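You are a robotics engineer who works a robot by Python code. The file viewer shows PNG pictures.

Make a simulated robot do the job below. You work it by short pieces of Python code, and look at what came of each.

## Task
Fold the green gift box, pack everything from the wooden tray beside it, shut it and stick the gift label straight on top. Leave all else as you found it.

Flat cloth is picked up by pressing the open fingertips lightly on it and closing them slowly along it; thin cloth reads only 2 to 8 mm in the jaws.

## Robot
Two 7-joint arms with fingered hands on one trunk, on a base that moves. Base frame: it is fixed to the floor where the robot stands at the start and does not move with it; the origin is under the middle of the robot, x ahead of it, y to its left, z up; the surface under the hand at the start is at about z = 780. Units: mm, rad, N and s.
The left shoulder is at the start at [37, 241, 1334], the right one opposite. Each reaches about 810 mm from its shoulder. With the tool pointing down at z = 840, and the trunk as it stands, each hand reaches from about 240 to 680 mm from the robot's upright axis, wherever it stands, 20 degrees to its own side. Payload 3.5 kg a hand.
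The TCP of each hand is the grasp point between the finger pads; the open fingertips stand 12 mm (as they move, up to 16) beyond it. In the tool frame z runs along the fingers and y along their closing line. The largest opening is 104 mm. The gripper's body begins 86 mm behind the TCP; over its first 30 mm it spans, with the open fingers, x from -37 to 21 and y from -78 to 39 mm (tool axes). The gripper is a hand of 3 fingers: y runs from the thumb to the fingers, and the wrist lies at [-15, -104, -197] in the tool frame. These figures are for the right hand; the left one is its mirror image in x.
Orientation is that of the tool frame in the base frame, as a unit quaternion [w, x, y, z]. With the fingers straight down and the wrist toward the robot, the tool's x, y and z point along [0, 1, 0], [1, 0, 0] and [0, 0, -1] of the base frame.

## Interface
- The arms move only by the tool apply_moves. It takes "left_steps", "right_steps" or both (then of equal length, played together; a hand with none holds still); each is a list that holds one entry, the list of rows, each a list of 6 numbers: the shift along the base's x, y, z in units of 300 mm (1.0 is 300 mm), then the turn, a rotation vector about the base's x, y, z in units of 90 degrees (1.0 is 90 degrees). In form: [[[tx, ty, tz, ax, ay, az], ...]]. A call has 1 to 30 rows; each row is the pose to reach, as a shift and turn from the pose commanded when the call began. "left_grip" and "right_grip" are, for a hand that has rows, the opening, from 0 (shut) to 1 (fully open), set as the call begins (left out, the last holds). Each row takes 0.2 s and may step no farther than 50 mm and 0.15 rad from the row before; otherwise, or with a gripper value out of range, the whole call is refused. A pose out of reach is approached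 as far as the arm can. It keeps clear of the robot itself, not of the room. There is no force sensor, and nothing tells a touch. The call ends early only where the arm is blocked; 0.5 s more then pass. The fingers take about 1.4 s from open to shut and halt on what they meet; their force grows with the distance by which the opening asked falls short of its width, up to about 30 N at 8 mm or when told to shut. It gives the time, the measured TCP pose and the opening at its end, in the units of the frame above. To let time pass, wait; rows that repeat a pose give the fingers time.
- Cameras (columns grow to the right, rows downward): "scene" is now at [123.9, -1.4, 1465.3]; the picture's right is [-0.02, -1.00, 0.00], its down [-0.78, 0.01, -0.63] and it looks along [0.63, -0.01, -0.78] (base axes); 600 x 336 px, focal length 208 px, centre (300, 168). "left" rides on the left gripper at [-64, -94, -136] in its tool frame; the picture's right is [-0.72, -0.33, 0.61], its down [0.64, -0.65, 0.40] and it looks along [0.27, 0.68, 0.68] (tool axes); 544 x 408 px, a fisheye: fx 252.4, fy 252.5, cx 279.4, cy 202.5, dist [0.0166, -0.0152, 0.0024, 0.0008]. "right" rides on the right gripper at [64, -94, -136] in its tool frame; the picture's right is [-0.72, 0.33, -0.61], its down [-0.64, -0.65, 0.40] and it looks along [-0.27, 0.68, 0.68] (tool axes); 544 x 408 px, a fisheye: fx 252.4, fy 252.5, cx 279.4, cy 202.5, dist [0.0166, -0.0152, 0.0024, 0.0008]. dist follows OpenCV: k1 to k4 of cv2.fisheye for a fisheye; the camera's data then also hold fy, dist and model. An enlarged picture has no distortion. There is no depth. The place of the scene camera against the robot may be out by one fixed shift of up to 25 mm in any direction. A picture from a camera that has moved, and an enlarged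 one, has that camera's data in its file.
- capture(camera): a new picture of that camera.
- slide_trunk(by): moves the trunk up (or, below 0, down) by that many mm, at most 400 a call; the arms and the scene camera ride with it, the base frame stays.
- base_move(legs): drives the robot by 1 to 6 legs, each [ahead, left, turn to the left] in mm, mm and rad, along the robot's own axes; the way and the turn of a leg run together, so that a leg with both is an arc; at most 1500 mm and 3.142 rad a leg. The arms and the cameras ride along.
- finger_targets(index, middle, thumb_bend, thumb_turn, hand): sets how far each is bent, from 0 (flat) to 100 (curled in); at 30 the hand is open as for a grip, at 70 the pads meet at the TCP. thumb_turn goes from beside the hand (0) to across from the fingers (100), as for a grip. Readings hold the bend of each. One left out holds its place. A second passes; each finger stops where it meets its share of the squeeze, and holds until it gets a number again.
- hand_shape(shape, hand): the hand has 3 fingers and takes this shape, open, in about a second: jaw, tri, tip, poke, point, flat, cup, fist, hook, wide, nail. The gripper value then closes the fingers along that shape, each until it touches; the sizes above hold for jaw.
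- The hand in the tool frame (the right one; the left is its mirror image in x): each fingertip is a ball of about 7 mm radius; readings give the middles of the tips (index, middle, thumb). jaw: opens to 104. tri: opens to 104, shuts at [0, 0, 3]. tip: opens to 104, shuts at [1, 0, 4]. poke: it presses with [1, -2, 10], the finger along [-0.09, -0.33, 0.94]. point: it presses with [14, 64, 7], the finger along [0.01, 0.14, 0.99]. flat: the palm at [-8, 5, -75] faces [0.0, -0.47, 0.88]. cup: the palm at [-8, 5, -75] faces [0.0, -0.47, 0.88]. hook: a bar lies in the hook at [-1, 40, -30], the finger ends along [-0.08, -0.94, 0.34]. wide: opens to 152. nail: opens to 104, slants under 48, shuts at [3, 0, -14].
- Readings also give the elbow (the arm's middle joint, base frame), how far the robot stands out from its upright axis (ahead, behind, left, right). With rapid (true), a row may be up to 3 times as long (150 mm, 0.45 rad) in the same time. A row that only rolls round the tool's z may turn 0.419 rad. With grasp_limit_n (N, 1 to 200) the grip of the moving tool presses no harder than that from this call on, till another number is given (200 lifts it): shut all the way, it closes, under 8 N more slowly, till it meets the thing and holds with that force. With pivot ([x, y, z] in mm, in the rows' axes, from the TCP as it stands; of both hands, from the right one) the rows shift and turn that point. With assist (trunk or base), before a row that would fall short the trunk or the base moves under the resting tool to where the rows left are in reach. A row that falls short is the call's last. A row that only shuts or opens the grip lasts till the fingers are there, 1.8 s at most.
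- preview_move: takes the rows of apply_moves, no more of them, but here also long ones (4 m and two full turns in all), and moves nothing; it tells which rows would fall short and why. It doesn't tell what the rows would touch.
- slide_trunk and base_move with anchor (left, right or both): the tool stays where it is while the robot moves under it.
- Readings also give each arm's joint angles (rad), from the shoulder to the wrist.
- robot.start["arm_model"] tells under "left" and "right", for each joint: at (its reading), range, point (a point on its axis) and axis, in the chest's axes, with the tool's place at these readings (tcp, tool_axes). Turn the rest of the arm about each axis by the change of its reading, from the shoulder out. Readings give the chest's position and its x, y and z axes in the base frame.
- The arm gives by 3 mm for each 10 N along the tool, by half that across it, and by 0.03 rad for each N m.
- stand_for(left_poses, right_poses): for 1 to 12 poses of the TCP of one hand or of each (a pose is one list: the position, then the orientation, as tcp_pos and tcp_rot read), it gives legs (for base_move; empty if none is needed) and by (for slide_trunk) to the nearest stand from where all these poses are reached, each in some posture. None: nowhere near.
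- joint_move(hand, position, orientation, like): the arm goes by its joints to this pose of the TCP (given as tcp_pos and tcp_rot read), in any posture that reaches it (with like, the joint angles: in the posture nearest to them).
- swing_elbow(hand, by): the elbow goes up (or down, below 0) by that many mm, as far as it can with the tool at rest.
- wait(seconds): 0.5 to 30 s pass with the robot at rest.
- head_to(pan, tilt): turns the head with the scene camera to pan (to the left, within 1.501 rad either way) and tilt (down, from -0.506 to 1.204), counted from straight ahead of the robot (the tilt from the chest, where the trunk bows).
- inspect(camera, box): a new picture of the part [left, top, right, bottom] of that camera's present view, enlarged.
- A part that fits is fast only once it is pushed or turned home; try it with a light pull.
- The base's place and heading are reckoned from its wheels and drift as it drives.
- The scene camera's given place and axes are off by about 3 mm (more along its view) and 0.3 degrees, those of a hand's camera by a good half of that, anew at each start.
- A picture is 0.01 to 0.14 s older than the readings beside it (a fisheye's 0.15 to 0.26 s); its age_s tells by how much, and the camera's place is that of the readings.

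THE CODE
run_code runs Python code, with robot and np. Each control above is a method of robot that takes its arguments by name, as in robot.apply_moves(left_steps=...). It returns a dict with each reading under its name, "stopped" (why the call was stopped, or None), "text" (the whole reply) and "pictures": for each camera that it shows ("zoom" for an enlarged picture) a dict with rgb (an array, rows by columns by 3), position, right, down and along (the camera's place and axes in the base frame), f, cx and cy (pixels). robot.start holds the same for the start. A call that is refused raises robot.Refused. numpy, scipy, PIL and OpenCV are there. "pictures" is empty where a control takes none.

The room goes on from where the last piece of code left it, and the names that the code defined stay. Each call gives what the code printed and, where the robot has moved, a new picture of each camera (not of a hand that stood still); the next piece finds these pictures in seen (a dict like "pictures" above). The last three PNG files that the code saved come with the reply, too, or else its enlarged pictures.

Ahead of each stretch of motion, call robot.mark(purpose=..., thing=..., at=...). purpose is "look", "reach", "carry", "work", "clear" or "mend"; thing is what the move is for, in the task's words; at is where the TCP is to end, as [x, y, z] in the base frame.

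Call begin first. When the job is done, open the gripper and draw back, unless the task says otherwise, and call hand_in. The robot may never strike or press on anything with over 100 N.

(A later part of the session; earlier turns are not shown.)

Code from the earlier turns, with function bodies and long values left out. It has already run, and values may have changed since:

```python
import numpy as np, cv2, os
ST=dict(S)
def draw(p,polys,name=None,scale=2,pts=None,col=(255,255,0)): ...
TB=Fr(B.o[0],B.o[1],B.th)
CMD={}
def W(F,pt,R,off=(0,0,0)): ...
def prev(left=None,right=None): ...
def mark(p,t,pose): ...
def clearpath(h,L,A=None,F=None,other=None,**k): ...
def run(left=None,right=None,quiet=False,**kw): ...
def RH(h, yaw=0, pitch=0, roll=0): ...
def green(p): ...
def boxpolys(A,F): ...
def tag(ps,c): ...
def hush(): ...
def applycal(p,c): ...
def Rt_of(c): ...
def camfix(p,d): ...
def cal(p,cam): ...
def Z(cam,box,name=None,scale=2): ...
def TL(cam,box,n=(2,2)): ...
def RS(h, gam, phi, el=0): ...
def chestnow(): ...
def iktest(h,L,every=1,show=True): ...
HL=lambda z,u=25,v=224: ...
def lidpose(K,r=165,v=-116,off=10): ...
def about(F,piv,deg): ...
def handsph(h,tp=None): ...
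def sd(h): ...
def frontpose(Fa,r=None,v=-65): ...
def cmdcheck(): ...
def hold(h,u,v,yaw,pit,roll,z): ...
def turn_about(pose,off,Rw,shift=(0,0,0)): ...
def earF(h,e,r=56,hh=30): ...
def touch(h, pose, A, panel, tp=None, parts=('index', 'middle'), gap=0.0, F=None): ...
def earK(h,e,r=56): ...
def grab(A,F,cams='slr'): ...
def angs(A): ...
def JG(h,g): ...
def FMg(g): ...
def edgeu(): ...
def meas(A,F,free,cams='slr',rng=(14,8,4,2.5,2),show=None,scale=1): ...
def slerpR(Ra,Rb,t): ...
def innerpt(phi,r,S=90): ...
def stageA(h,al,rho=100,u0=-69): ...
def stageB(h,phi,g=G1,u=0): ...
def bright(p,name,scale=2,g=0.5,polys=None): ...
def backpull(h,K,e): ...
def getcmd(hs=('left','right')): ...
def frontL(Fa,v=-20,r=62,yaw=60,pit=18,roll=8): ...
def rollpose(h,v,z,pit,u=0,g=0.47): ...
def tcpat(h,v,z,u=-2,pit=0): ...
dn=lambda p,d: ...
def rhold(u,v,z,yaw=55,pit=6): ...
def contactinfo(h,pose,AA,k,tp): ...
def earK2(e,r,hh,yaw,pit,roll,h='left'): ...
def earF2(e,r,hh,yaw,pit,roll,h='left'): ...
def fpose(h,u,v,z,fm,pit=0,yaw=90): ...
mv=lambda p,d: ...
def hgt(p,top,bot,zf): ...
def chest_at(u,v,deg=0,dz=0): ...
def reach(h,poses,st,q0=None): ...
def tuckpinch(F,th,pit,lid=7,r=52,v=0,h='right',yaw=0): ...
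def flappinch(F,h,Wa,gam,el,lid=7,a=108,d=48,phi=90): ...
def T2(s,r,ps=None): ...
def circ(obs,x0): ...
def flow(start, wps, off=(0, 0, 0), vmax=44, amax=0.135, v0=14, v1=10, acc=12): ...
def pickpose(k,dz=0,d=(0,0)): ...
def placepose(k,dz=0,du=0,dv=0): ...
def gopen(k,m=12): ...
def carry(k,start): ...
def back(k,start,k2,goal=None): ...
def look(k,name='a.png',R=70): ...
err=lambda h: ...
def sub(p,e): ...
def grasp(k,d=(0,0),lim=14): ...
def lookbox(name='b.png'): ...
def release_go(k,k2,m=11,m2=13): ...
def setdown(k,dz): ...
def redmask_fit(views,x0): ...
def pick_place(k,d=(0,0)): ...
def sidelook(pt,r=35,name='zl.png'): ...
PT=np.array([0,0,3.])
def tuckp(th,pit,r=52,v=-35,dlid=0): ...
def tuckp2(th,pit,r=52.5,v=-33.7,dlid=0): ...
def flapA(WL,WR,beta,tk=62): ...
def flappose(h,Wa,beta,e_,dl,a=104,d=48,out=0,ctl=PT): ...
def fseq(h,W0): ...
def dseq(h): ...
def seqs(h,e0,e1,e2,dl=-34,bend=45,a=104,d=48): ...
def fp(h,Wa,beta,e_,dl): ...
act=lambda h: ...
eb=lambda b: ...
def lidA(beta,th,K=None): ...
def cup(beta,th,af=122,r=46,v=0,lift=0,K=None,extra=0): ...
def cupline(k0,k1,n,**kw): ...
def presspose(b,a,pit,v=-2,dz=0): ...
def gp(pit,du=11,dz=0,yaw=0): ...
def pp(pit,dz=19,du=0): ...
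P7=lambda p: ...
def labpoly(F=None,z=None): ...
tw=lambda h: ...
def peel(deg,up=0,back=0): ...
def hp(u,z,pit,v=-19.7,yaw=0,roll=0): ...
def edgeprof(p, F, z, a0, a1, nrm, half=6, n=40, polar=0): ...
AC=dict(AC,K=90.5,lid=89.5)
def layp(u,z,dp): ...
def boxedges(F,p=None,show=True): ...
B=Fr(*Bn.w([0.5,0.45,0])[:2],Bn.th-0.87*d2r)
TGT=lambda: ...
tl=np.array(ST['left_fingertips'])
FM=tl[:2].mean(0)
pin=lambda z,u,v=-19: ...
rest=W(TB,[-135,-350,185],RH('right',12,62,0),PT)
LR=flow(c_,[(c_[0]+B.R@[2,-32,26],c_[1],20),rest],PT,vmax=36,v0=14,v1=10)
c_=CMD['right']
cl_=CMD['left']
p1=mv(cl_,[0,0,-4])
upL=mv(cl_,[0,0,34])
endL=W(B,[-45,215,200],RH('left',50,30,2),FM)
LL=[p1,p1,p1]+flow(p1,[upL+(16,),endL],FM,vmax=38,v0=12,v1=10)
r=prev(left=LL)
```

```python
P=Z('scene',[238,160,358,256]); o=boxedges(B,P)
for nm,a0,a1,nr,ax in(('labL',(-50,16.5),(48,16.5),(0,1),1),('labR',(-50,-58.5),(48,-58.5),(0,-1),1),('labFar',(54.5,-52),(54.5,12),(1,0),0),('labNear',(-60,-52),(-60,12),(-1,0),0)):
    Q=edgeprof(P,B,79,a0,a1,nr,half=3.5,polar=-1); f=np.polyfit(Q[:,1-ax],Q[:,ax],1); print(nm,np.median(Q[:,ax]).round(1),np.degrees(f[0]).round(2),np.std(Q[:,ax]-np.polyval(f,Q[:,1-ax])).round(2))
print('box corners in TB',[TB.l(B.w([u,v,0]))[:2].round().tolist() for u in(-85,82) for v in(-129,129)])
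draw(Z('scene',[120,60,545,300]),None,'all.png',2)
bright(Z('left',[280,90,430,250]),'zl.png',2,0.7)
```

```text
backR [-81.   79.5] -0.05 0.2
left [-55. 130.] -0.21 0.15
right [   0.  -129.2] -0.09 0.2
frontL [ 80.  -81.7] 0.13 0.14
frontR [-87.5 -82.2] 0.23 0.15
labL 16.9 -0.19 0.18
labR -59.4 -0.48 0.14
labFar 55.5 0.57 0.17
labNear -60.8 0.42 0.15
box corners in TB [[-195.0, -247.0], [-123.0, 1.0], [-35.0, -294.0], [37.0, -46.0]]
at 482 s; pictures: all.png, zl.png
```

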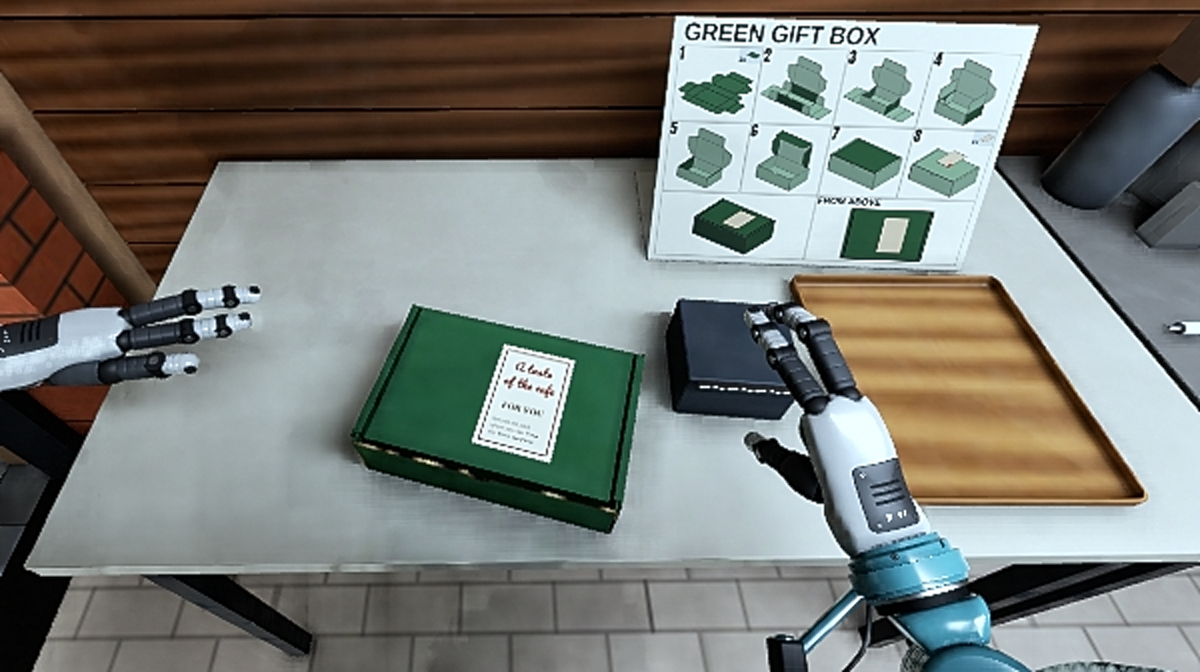

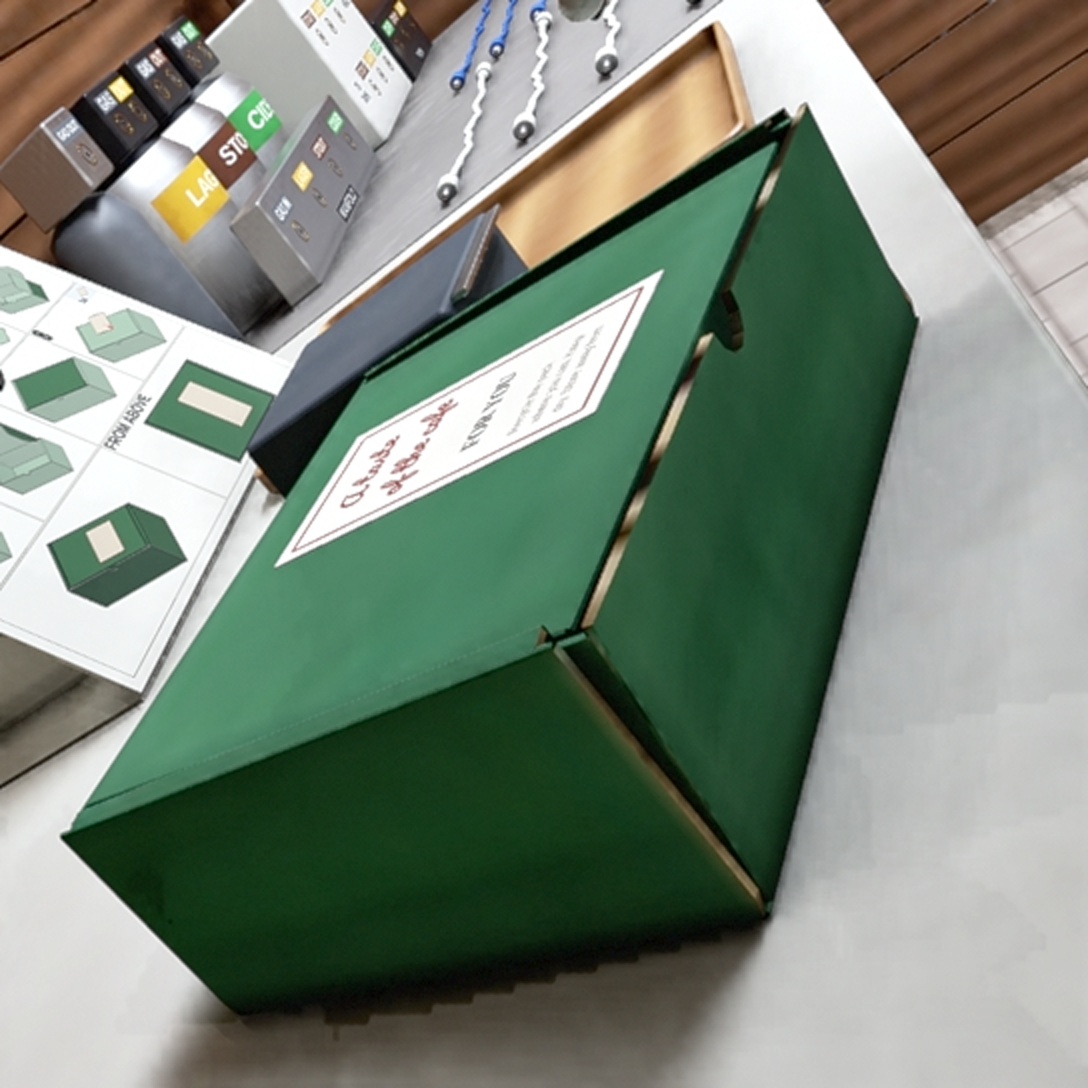

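Request:
hand_in()

```text
Handed in.
```

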